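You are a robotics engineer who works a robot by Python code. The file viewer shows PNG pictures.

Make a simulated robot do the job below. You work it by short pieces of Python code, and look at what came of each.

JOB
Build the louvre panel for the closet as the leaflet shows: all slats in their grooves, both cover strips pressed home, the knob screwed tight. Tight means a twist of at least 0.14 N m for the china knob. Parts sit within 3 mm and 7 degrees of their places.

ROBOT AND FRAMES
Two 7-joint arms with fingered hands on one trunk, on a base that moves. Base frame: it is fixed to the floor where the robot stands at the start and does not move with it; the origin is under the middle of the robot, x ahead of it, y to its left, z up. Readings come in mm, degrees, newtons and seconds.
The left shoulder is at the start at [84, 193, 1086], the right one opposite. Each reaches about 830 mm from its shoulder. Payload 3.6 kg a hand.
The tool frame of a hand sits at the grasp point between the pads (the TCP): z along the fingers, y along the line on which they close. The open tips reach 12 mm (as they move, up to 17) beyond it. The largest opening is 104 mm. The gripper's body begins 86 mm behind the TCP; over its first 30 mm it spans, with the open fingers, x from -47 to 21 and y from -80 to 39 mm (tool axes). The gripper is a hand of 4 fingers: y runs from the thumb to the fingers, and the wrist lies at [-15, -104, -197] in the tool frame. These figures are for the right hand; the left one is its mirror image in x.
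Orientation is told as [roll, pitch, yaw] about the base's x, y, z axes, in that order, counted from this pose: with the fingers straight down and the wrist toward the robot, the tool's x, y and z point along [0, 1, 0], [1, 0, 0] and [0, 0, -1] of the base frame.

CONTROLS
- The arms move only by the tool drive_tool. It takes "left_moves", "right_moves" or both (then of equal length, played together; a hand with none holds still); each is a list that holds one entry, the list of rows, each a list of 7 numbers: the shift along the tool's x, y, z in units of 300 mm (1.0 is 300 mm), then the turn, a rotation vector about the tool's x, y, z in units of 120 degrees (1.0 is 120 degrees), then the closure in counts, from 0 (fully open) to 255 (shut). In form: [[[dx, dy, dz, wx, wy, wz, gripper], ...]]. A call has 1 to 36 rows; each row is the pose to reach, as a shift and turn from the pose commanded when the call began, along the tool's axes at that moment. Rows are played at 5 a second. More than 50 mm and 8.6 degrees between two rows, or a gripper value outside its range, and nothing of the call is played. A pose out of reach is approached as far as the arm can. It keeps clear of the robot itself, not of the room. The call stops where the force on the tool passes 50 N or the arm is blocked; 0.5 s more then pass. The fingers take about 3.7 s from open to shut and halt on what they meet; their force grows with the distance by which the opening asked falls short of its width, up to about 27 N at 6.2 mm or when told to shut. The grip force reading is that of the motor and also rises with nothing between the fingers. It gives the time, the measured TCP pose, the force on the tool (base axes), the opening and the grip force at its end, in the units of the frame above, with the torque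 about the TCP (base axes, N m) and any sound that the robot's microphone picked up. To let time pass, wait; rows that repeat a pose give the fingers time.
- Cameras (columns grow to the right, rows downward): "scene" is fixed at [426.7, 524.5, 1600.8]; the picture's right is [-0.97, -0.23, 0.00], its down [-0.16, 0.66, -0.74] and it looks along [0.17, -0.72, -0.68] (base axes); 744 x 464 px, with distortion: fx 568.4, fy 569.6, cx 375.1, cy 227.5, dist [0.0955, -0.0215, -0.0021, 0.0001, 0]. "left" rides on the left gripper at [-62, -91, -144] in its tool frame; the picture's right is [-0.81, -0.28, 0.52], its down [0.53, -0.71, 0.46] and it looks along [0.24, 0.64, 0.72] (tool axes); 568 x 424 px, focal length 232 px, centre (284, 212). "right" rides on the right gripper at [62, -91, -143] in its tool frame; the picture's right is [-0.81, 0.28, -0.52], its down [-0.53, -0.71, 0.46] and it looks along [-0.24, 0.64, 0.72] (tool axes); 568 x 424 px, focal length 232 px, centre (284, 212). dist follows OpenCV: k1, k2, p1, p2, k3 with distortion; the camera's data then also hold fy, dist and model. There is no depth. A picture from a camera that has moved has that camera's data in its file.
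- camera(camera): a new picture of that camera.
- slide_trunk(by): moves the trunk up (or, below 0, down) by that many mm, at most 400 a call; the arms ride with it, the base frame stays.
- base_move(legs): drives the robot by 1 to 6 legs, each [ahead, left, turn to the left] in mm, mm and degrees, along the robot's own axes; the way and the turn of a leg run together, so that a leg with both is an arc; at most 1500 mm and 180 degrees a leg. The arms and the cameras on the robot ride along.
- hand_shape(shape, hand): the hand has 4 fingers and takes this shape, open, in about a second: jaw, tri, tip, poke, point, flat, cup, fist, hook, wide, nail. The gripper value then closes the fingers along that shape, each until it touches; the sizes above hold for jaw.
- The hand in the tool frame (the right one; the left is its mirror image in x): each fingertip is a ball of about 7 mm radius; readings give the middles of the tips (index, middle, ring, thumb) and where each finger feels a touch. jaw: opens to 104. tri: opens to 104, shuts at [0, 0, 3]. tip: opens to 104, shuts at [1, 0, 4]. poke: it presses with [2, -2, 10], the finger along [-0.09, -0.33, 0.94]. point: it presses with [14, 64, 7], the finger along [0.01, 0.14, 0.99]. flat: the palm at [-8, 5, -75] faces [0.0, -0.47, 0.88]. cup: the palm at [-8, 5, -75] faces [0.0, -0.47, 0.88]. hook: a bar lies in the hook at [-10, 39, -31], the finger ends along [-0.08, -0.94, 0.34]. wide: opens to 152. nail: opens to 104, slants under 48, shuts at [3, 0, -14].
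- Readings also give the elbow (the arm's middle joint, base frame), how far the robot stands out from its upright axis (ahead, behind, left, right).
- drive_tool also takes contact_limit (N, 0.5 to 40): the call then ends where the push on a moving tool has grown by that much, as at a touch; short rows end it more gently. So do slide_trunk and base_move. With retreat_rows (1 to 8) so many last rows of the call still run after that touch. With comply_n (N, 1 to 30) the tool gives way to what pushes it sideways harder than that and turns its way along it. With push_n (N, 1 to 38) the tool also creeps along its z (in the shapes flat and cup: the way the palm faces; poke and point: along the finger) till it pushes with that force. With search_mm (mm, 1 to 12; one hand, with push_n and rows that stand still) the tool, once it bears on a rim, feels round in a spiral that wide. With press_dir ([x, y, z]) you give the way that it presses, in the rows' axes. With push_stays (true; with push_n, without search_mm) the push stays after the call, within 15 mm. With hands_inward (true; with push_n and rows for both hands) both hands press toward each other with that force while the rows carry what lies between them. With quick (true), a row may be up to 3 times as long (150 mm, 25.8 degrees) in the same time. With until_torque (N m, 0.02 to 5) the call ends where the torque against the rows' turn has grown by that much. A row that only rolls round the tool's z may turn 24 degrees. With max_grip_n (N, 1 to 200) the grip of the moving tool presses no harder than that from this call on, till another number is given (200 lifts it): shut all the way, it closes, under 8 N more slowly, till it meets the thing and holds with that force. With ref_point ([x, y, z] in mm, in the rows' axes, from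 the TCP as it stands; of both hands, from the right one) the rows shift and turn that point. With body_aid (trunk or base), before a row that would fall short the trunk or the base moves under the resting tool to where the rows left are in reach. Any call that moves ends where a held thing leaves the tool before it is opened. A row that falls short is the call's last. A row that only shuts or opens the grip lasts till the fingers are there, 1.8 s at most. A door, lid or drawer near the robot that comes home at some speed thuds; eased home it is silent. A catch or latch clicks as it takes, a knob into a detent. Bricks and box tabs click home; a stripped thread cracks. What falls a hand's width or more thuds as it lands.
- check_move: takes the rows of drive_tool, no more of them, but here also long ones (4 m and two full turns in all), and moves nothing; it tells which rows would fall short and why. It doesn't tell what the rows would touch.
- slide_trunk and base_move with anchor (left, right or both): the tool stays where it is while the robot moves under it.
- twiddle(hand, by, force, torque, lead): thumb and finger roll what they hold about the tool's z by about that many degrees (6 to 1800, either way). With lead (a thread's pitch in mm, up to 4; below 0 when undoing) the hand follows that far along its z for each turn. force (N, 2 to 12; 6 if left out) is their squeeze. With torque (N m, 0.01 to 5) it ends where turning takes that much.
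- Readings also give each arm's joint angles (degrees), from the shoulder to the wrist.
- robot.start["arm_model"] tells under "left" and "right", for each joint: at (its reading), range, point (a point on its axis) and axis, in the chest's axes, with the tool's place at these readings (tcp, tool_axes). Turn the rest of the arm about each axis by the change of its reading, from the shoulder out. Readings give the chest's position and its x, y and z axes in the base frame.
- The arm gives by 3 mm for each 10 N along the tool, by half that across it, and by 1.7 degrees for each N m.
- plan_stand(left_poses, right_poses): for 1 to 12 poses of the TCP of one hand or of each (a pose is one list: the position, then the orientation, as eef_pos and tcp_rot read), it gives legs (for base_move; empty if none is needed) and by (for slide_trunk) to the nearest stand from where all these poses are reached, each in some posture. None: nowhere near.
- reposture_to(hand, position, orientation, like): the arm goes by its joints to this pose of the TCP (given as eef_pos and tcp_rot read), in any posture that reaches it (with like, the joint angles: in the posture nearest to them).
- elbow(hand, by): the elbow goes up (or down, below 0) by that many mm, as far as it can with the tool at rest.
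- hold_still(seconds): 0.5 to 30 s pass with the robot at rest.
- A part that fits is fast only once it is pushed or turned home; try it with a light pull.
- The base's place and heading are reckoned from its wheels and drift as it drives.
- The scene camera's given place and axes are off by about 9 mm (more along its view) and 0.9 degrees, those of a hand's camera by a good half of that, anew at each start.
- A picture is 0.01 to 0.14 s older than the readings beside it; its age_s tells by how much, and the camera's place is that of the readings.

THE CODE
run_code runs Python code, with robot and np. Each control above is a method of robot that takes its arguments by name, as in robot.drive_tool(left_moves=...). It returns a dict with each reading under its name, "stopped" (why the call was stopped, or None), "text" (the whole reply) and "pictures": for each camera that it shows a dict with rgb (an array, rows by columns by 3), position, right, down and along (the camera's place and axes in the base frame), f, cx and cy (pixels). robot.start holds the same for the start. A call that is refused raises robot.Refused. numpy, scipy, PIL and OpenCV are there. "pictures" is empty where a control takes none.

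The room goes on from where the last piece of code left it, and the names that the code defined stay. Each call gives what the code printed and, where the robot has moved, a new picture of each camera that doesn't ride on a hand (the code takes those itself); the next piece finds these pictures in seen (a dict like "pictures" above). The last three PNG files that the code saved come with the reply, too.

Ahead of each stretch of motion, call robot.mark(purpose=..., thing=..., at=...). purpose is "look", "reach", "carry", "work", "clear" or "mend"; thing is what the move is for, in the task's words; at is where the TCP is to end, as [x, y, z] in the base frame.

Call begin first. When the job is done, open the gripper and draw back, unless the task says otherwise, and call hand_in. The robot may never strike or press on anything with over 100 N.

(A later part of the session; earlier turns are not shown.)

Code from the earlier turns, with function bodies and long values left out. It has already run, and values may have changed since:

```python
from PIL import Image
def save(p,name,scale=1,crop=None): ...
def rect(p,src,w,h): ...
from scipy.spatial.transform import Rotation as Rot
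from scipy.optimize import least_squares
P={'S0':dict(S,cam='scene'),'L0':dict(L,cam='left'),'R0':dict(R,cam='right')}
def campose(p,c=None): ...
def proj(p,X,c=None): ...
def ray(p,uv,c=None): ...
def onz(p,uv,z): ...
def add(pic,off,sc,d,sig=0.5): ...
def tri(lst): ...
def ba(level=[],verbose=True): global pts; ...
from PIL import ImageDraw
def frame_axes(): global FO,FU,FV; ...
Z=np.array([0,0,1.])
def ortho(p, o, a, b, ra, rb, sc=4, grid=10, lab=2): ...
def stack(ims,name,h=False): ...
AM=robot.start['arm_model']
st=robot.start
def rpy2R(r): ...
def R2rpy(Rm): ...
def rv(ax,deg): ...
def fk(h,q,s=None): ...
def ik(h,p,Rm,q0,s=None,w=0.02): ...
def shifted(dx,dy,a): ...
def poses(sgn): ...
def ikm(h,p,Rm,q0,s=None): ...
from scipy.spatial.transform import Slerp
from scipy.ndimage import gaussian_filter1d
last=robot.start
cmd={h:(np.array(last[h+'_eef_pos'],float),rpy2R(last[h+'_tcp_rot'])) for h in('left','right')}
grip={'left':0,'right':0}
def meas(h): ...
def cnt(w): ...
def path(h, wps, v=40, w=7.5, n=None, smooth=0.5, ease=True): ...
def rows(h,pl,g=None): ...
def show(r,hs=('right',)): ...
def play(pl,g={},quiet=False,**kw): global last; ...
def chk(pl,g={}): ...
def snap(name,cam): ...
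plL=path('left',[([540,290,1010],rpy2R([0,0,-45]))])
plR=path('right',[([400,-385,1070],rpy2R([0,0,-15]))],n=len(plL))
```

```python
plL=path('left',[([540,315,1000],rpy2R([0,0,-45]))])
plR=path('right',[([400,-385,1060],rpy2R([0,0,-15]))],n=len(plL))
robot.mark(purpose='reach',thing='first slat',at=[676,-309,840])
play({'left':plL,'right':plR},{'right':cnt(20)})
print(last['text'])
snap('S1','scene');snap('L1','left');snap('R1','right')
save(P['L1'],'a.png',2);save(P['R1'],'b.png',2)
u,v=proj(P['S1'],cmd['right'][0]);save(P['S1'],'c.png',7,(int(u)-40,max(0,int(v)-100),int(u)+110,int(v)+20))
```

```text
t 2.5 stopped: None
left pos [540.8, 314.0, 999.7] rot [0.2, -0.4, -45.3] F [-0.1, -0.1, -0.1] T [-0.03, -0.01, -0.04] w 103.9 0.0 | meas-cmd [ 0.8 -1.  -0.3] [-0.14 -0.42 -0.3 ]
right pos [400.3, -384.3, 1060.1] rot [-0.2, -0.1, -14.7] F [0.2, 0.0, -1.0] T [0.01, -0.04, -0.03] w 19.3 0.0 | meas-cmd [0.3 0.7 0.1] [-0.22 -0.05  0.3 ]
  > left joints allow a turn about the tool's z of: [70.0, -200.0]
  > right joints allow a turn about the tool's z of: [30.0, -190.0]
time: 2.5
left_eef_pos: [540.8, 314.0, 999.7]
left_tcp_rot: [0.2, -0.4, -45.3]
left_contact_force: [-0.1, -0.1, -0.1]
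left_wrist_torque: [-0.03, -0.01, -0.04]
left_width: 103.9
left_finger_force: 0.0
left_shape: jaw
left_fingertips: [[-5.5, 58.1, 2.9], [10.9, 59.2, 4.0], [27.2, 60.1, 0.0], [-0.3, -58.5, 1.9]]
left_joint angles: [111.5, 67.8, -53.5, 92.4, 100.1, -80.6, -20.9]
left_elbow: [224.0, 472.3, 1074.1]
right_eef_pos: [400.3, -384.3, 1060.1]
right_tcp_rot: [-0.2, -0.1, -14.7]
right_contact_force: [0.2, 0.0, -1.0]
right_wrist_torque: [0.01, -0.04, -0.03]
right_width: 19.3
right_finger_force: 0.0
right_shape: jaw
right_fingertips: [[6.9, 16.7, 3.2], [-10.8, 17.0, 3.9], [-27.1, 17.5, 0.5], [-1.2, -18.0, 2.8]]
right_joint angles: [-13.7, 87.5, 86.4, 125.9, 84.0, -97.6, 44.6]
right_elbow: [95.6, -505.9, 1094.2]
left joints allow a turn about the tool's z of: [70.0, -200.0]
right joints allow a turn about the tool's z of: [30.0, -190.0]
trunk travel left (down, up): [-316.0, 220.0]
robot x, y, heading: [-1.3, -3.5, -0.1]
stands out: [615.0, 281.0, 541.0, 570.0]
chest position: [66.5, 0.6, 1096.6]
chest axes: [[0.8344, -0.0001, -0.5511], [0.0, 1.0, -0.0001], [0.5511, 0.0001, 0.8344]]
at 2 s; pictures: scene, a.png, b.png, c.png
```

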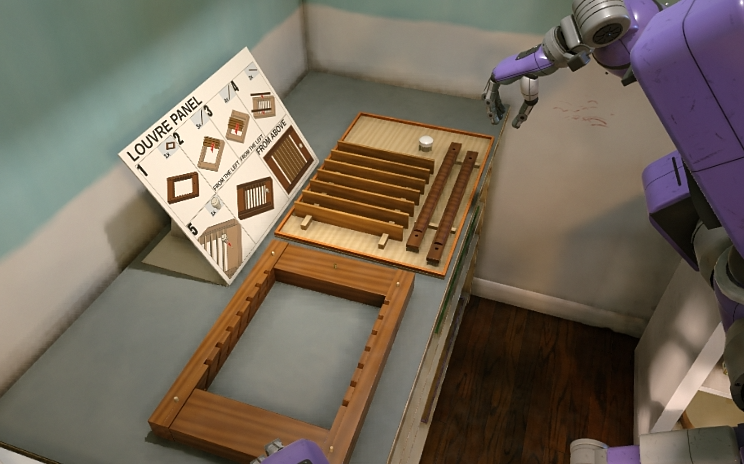

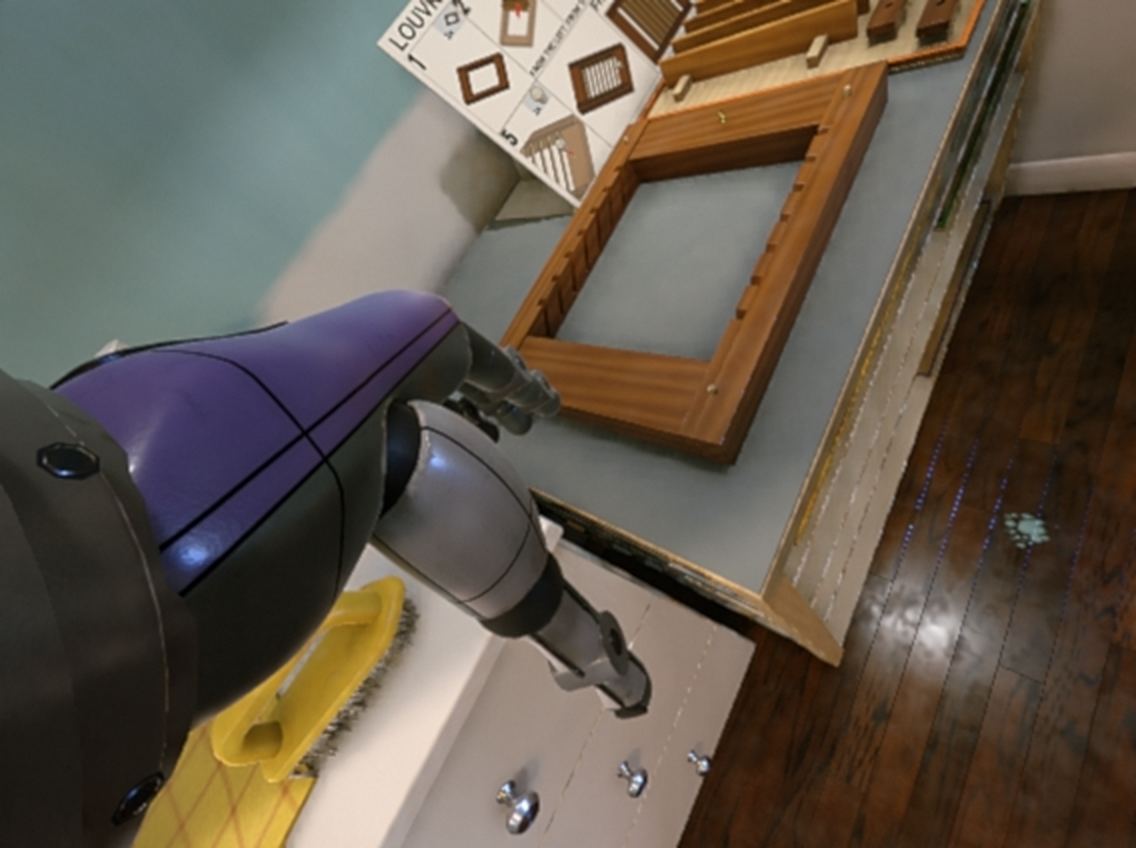

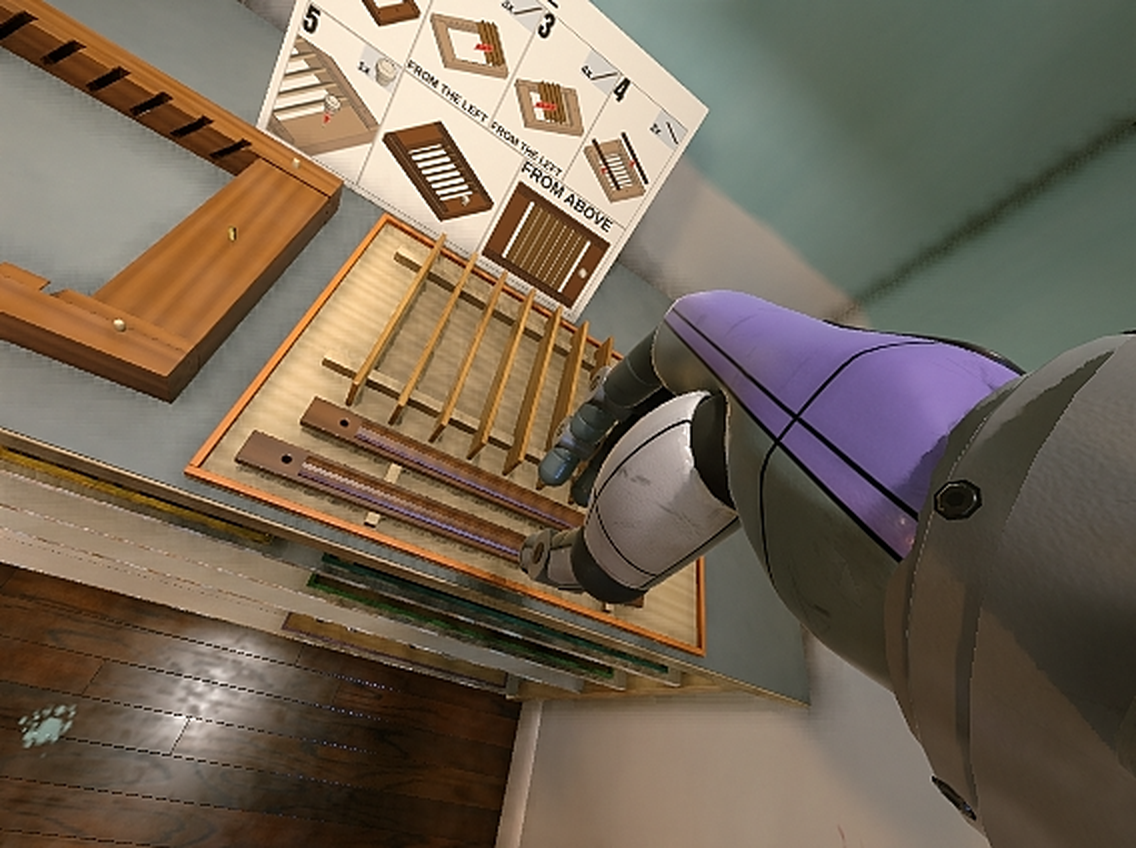

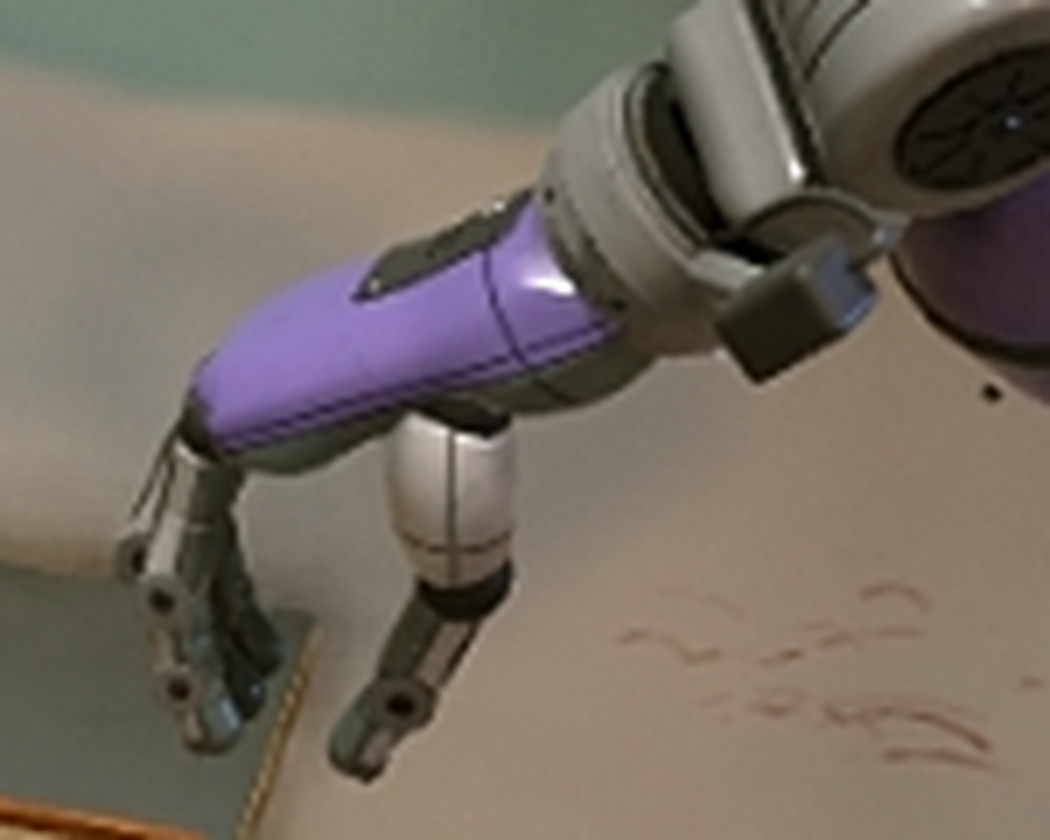

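```python
print('table corner',onz(P['L1'],(381,298),807),'cab foot',onz(P['L1'],(377,322),0))
for z in (850,900,950,1000):print(z,onz(P['L1'],(280,264),z),onz(P['L1'],(202,423),z),'brush',onz(P['L1'],(198,290),z),onz(P['L1'],(140,390),z))
p,Rm=cmd['right']
stack([ortho(P['S1'],p+Rm[:,0]*x,-Rm[:,1],-Rm[:,2],(-70,80),(-20,130),5,10) for x in (14,0)],'a.png',True)
save(P['R1'],'b.png',7,(0,0,200,210));save(P['R1'],'c.png',7,(85,100,315,300))
```

```text
table corner [511.34 301.52 807.  ] cab foot [691.27 320.14   0.  ]
850 [651.83 307.88 850.  ] [672.53 535.77 850.  ] brush [803.46 401.55 850.  ] [823.93 580.18 850.  ]
900 [614.39 312.66 900.  ] [631.55 501.59 900.  ] brush [740.1  390.32 900.  ] [757.08 538.41 900.  ]
950 [576.96 317.43 950.  ] [590.58 467.41 950.  ] brush [676.75 379.08 950.  ] [690.23 496.64 950.  ]
1000 [ 539.53  322.21 1000.  ] [ 549.61  433.23 1000.  ] brush [ 613.4   367.84 1000.  ] [ 623.38  454.87 1000.  ]
at 2 s; pictures: a.png, b.png, c.png
```

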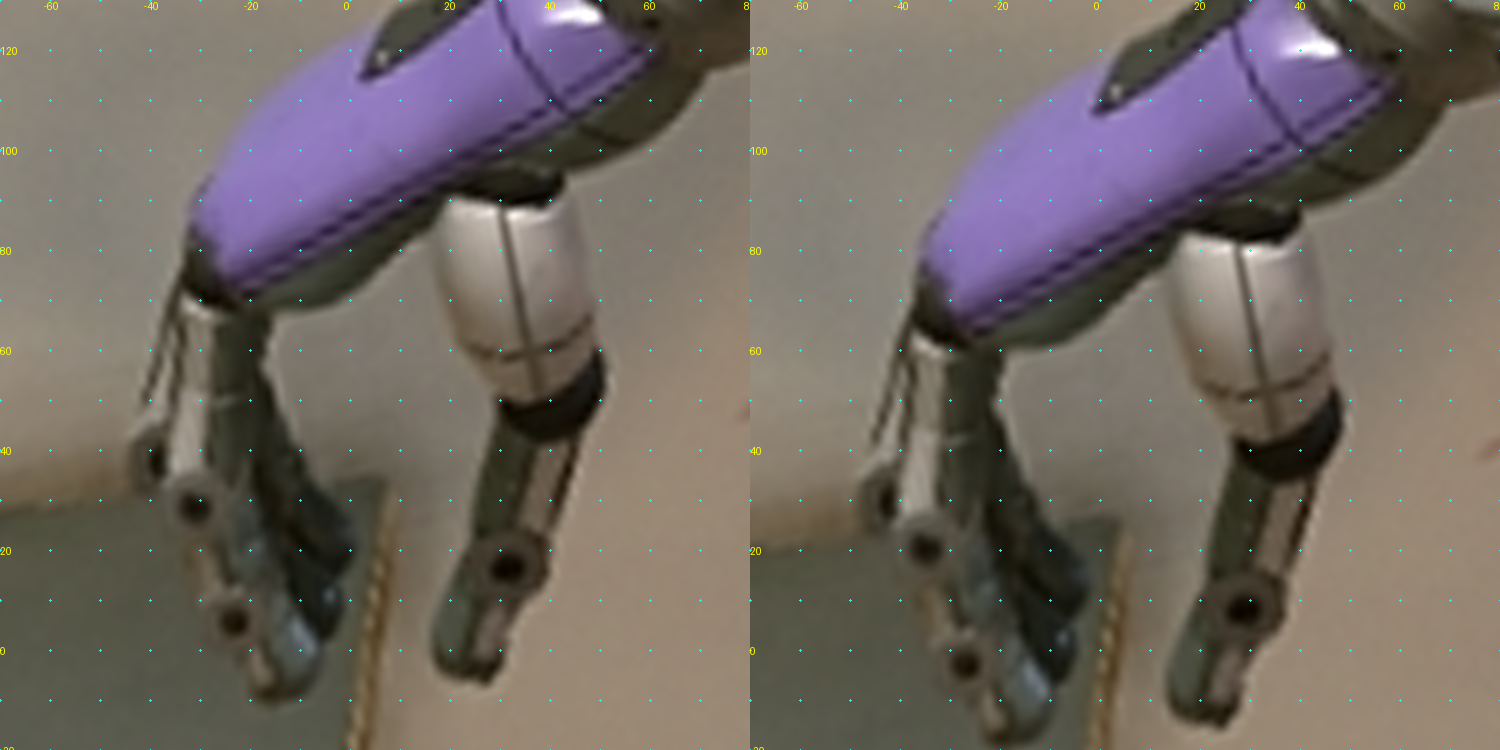

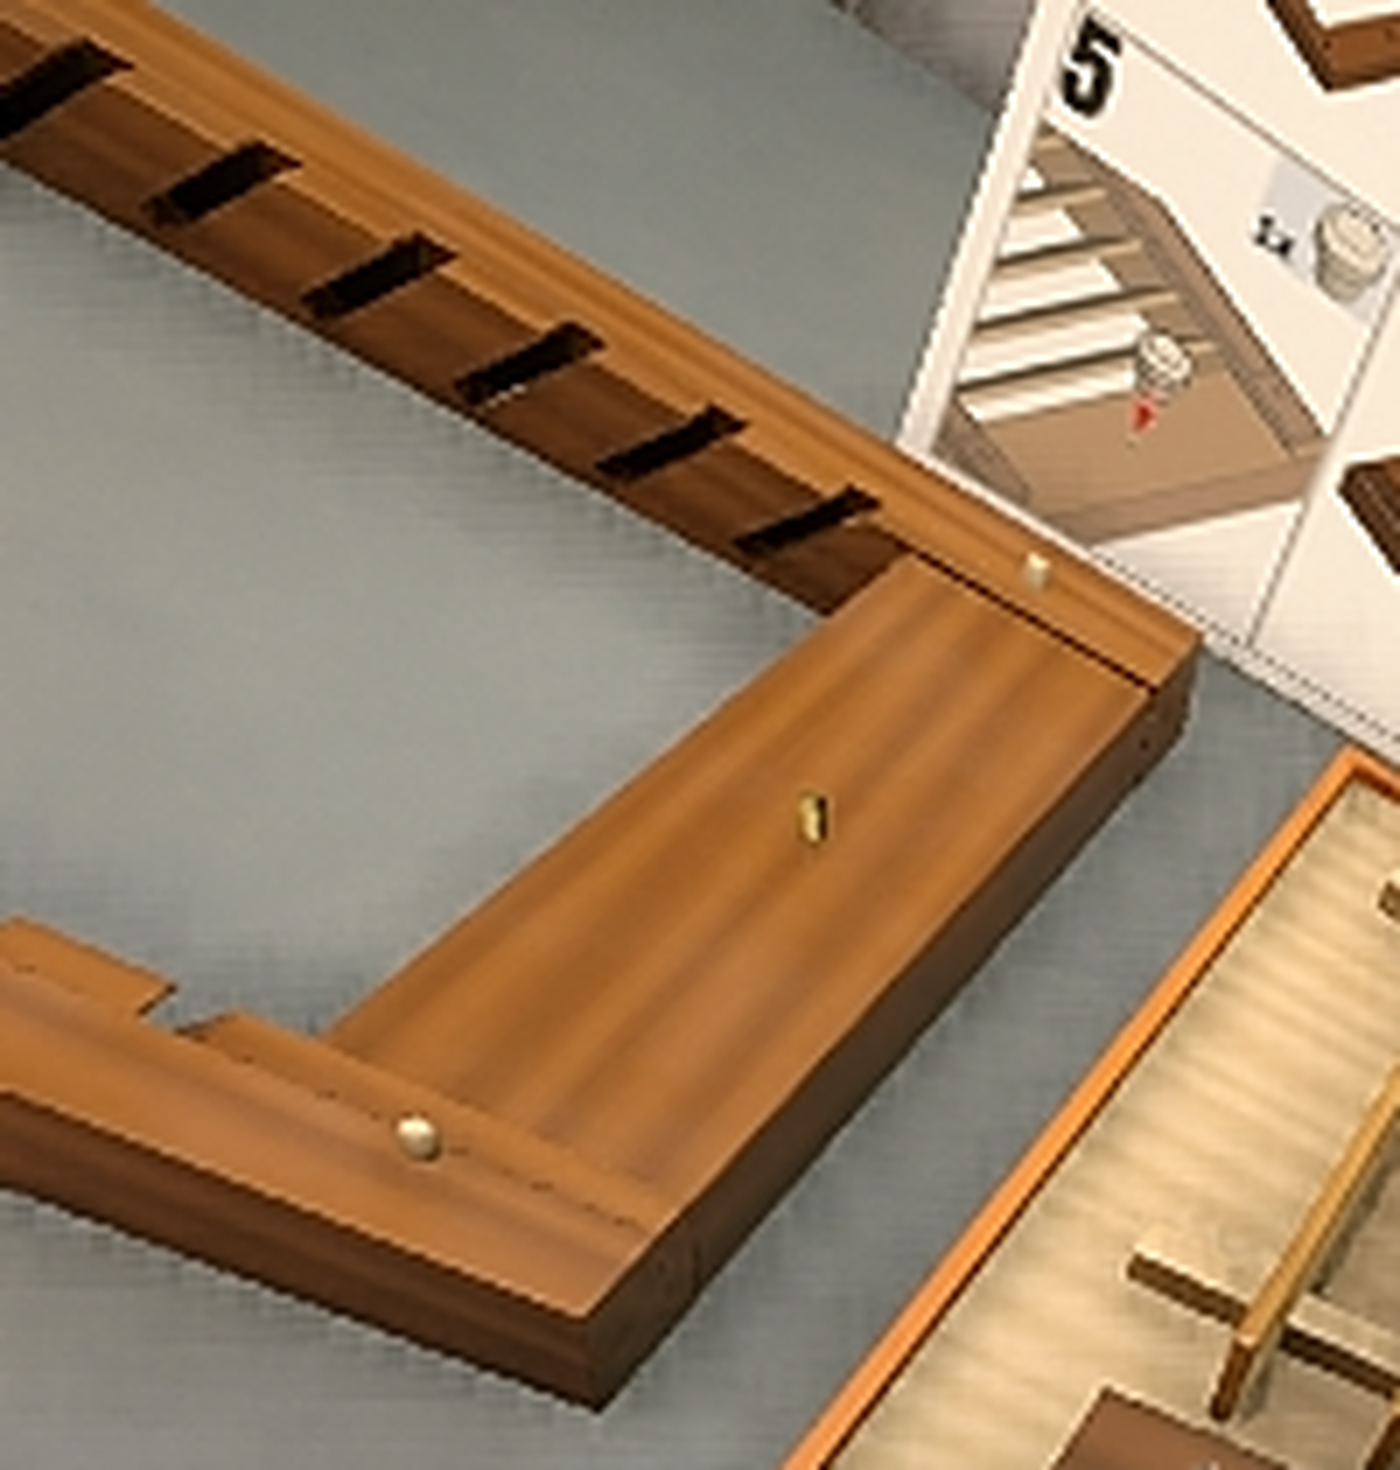

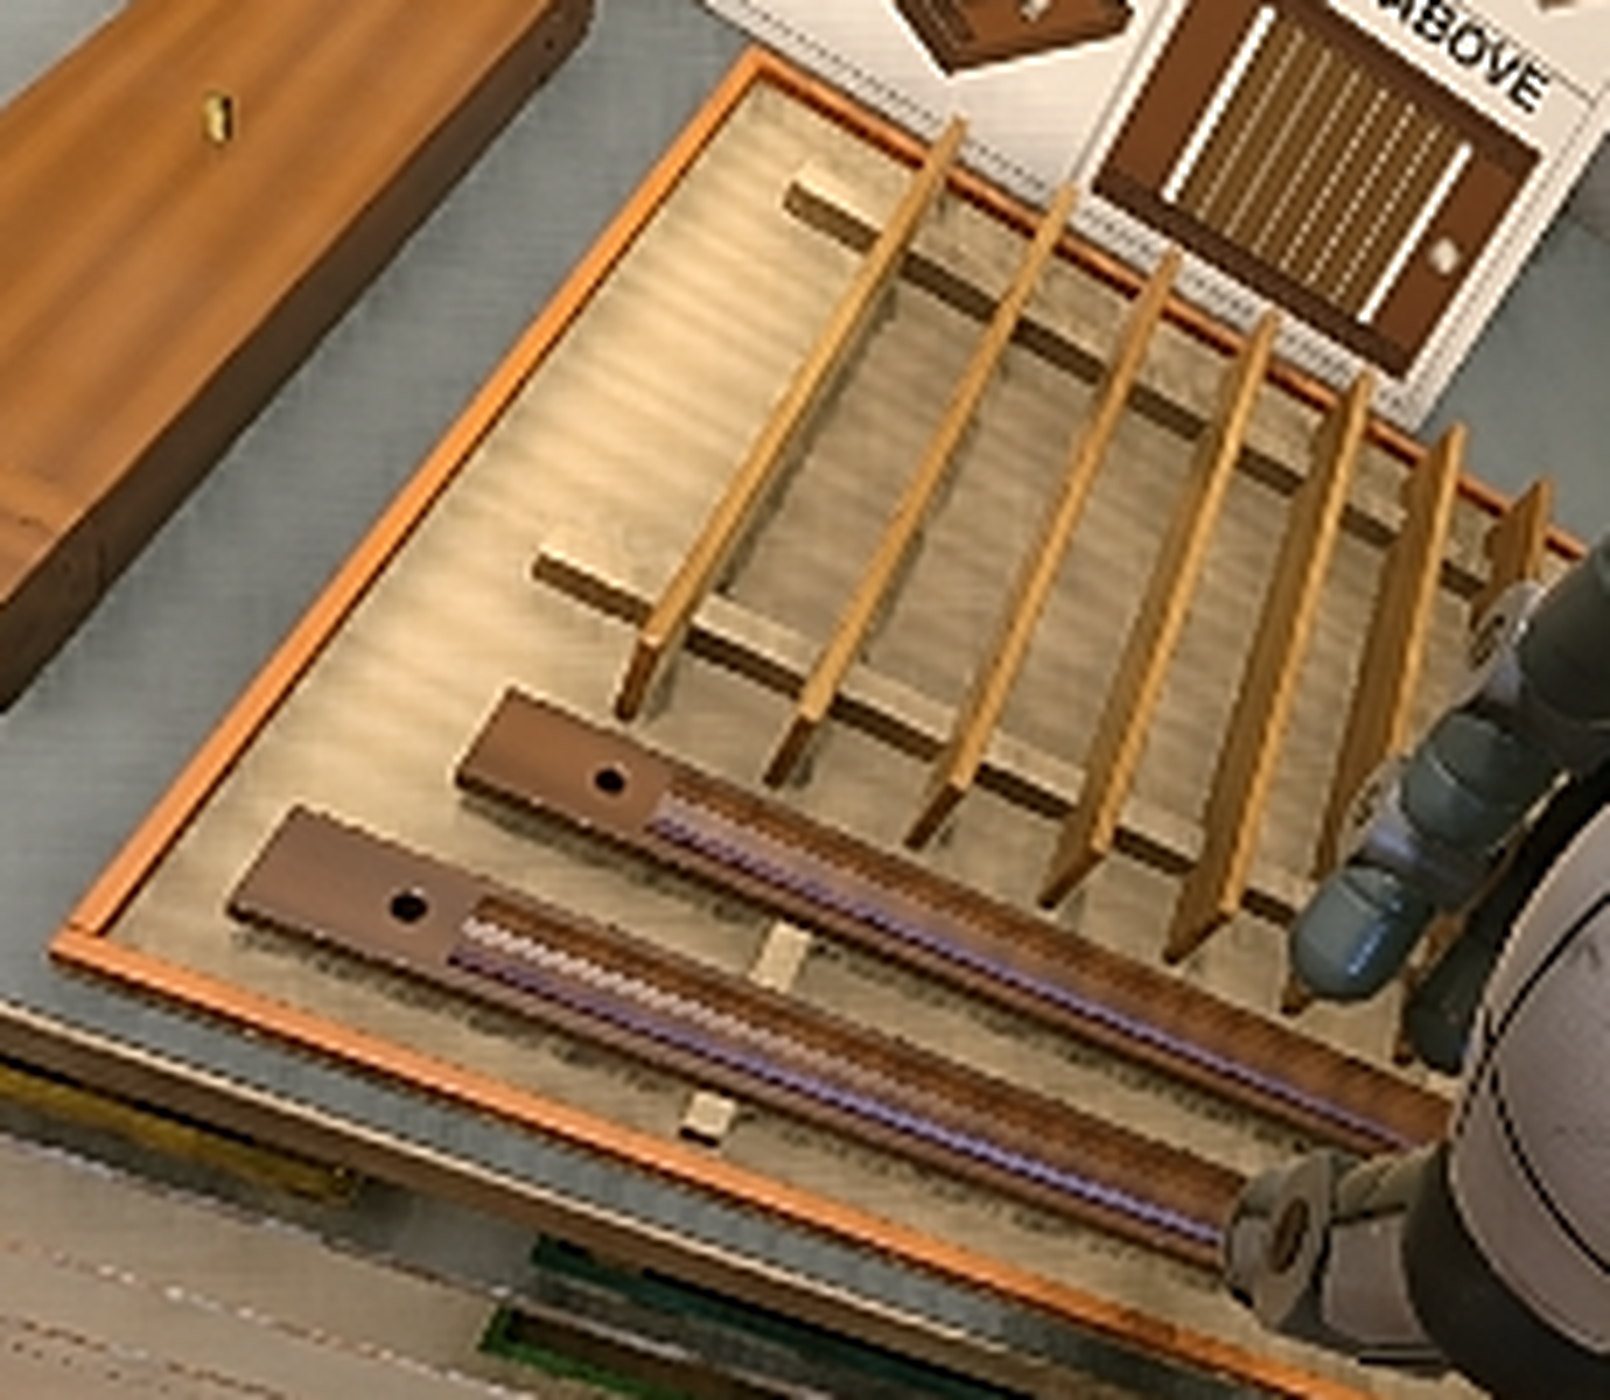

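```python
before=last
last=robot.base_move(legs=[[80,0,0]])
print(last['robot x, y, heading'],last['chest position'],last['chest axes'])
b0=np.array(before['robot x, y, heading']);b1=np.array(last['robot x, y, heading'])
Rz=rv(Z,b1[2]-b0[2])
for h in cmd:cmd[h]=(Rz@(cmd[h][0]-np.r_[b0[:2],0])+np.r_[b1[:2],0],Rz@cmd[h][1])
show(last,('left','right'))
snap('S2','scene');snap('L2','left');snap('R2','right')
save(P['R2'],'a.png',2.5);save(P['L2'],'b.png',2.5)
Rr=rpy2R([0,0,-96.5]);Rg=rv(FU,40)@rpy2R([0,0,-95.5])
for tg in ([665,-130,855],[685,85,850]):
    chk({'right':[(np.array([676,-309,900.]),Rr),(np.array([676,-309,840.]),Rr),(np.array([676,-309,900.]),Rr),(np.array(tg),Rg)]})
```

```text
[78.5, -1.2, -0.0] [148.7, 0.5, 1097.0] [[0.8347, -0.0002, -0.5507], [0.0002, 1.0, 0.0], [0.5507, -0.0001, 0.8347]]
t 4.0 stopped: None
left pos [621.0, 313.7, 999.5] rot [0.2, -0.2, -45.2] F [0.0, 0.9, 0.0] T [-0.02, 0.0, 0.01] w 103.9 0.2 | meas-cmd [ 1.76 -4.54 -0.5 ] [-0.   -0.28 -0.3 ]
right pos [479.3, -385.1, 1060.5] rot [-0.2, -0.2, -14.7] F [0.5, 0.1, -0.1] T [0.0, -0.02, 0.0] w 19.3 0.0 | meas-cmd [-1.17 -3.1   0.5 ] [-0.24 -0.14  0.2 ]
every row is in reach
right fingertips at the last pose, as now bent (base frame): [[669.0, -144.0, 841.0], [652.0, -143.0, 841.0], [636.0, -145.0, 843.0], [665.0, -118.0, 864.0]]
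every row is in reach
right fingertips at the last pose, as now bent (base frame): [[689.0, 71.0, 835.0], [672.0, 72.0, 835.0], [656.0, 70.0, 838.0], [685.0, 97.0, 858.0]]
at 4 s; pictures: scene, a.png, b.png
```

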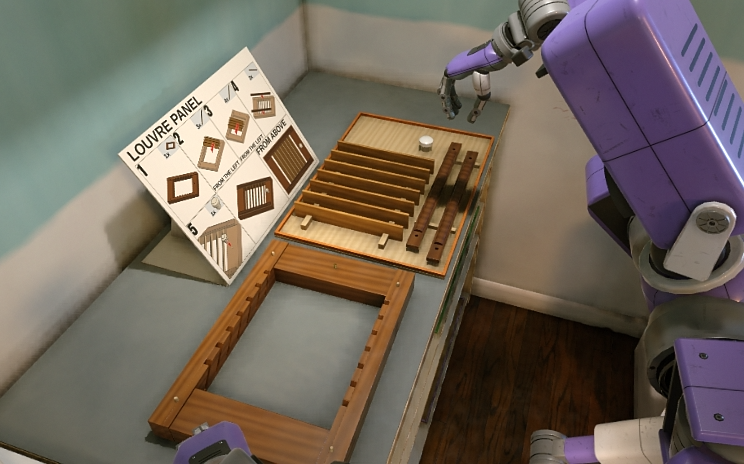

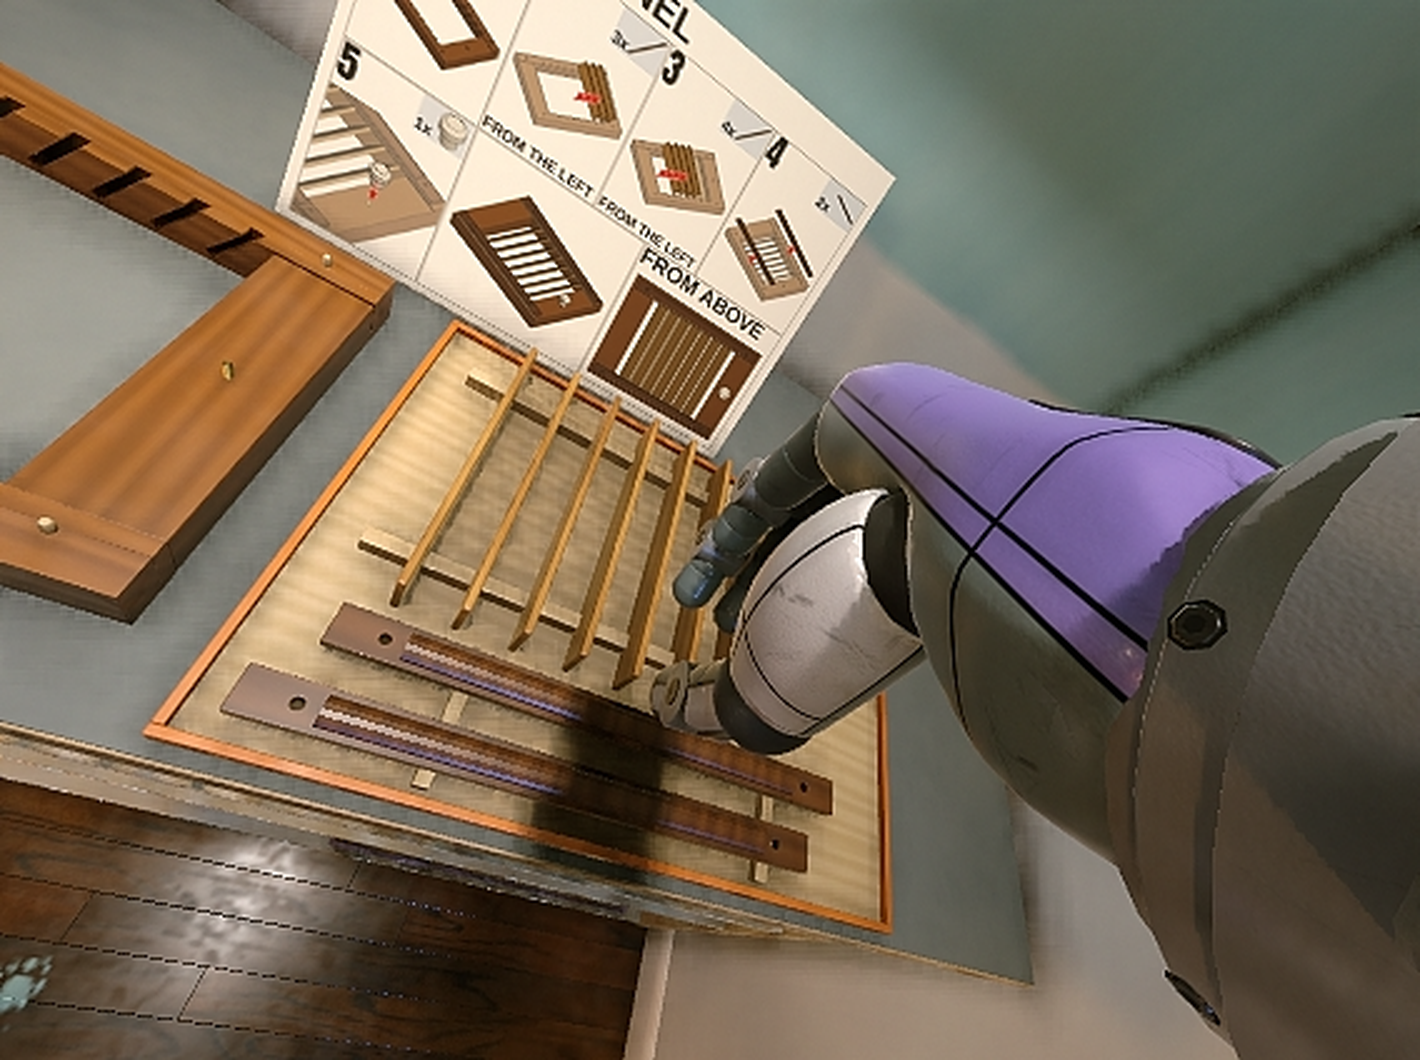

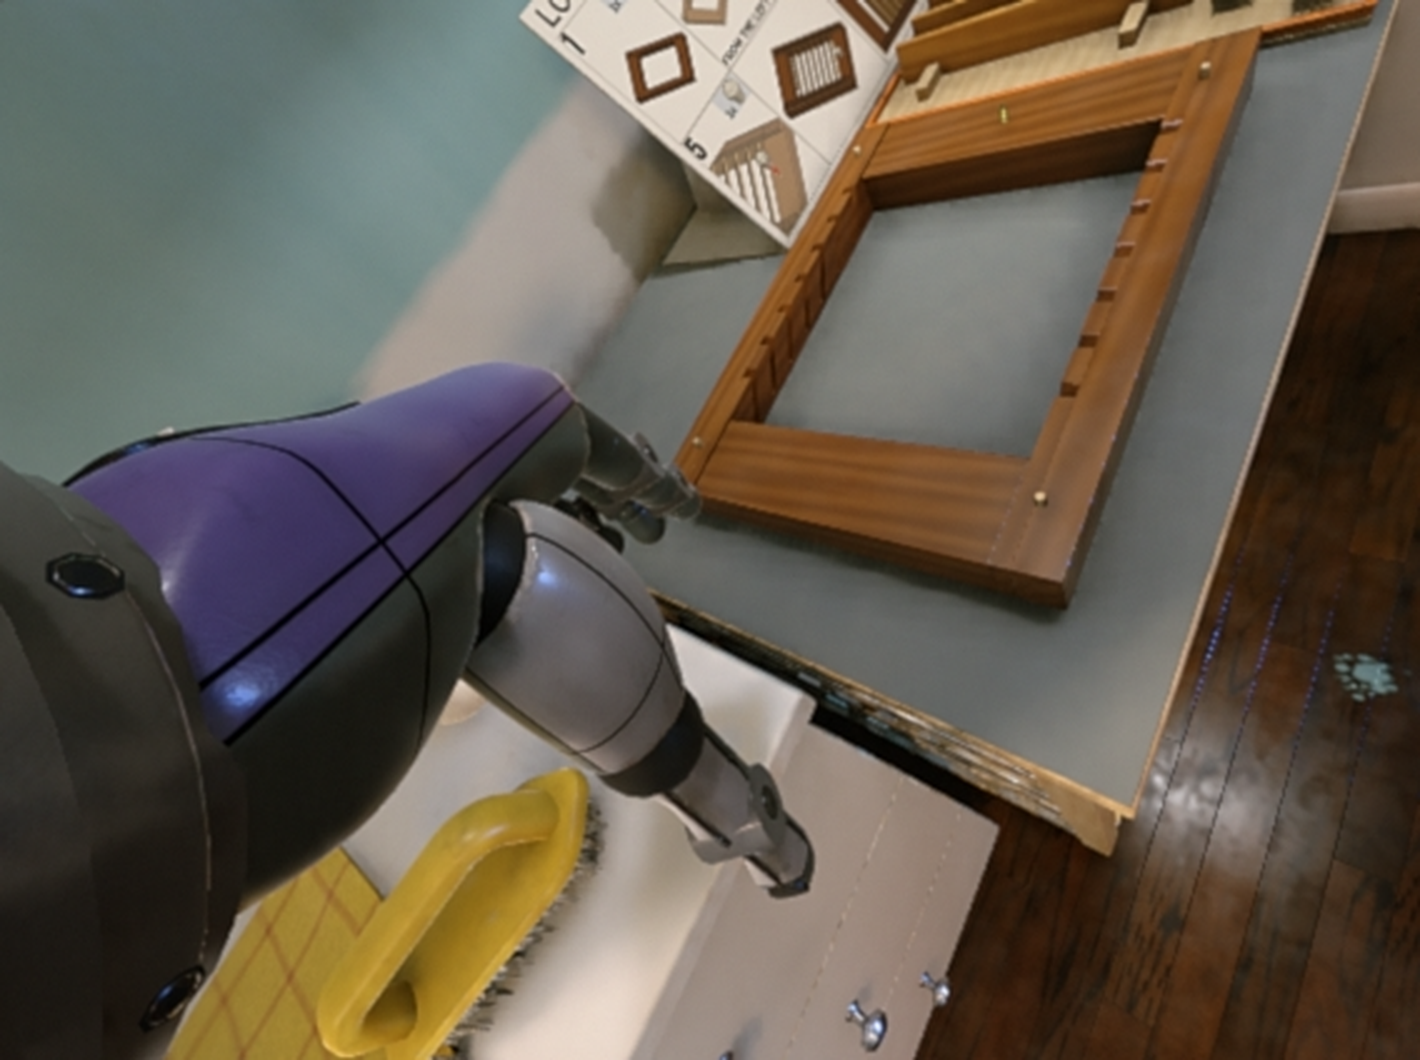

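```python
cmd['left']=(np.array([620.5,315,1000.]),rpy2R([0,0,-45]));cmd['right']=(np.array([480.3,-385,1060.]),rpy2R([0,0,-15]))
c1=(pts['s1f']+pts['s1n'])/2;d=pts['s1f']-pts['s1n'];print(c1,np.degrees(np.arctan2(d[1],d[0])))
pl=path('right',[([672,-310,935],rpy2R([0,0,-90])),([677,-309,885],Rr)])
t=robot.check_move(right_moves=rows('right',pl+[(np.array([685,85,870.]),Rg)]))['text'];print(t)
if t.startswith('every'):
    robot.mark(purpose='reach',thing='first slat',at=[677,-309,841])
    play({'right':pl});print(last['right_joint angles'],last['right_elbow'],last['chest position'])
    snap('S3','scene');snap('R3','right');snap('L3','left');save(P['R3'],'a.png',2.5)
```

```text
[ 675.76 -308.87  846.85] -6.581716716076816
every row is in reach
right fingertips at the last pose, as now bent (base frame): [[688.0, 74.0, 855.0], [672.0, 76.0, 855.0], [655.0, 74.0, 858.0], [684.0, 101.0, 878.0]]
t 7.1 stopped: None
right pos [676.0, -309.5, 885.5] rot [0.2, -0.2, -96.2] F [0.2, -0.7, 0.4] T [0.01, -0.01, -0.01] w 19.3 0.1 | meas-cmd [-1.  -0.5  0.5] [-0.22 -0.18  0.3 ]
  > right joints allow a turn about the tool's z of: [10.0, -200.0]
[-41.6, 145.3, 63.8, 76.2, 79.5, -102.2, 133.3] [429.0, -348.5, 1140.4] [148.1, -0.5, 1095.9]
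at 7 s; pictures: scene, a.png
```

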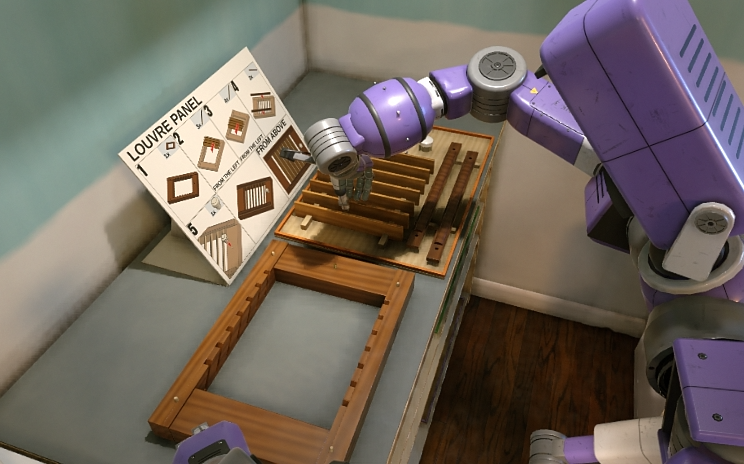

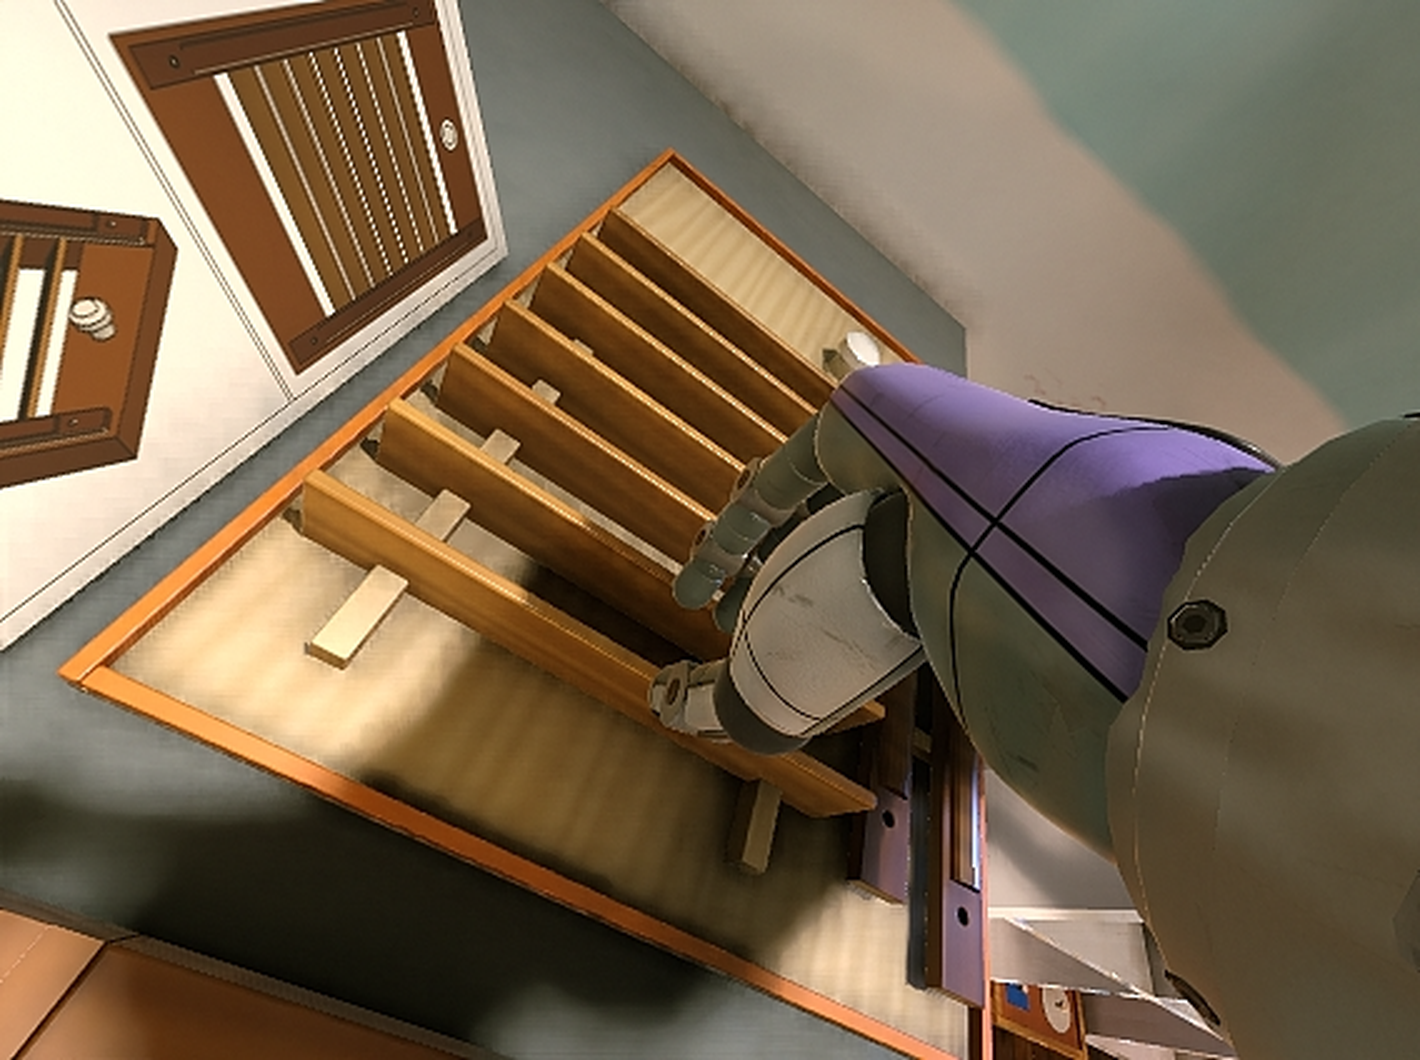

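```python
for tg in ([665,-130,855],[685,85,850]):
    chk({'right':[(np.array([676,-309,840.]),Rr),(np.array([676,-309,900.]),Rr),(np.array(tg),Rg)]})
def mark_pts(p,crop,sc,X,name=None):
    im=Image.fromarray(p['rgb']).crop(crop);im=im.resize((int(im.width*sc),int(im.height*sc)),Image.BICUBIC);d=ImageDraw.Draw(im)
    for k,x in X.items():
        u,v=(proj(p,x)-crop[:2])*sc;d.ellipse([u-2,v-2,u+2,v+2],fill=(0,255,255));d.text((u+5,v-12),k,fill=(0,255,255))
    if name:im.save(name)
    return im
mark_pts(P['R3'],(10,50,290,290),5,pts,'a.png');mark_pts(P['R3'],(280,260,420,424),7,pts,'b.png');mark_pts(P['R2'],(0,80,300,310),5,pts,'c.png')
```

```text
every row is in reach
right fingertips at the last pose, as now bent (base frame): [[669.0, -141.0, 841.0], [652.0, -140.0, 841.0], [636.0, -141.0, 843.0], [664.0, -114.0, 864.0]]
right hand would fall short: row 3 (row 3: joint 2, 6 at its end (1 is at the shoulder); short by 336.0 mm and 34.0 degrees; another posture of the arm reaches the last pose; with body_aid the robot looks for a place from which the rows are in reach)
right fingertips at the last pose, as now bent (base frame): [[688.0, 74.0, 835.0], [671.0, 75.0, 835.0], [655.0, 74.0, 838.0], [684.0, 101.0, 858.0]]
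at 7 s; pictures: scene, a.png, b.png, c.png
```

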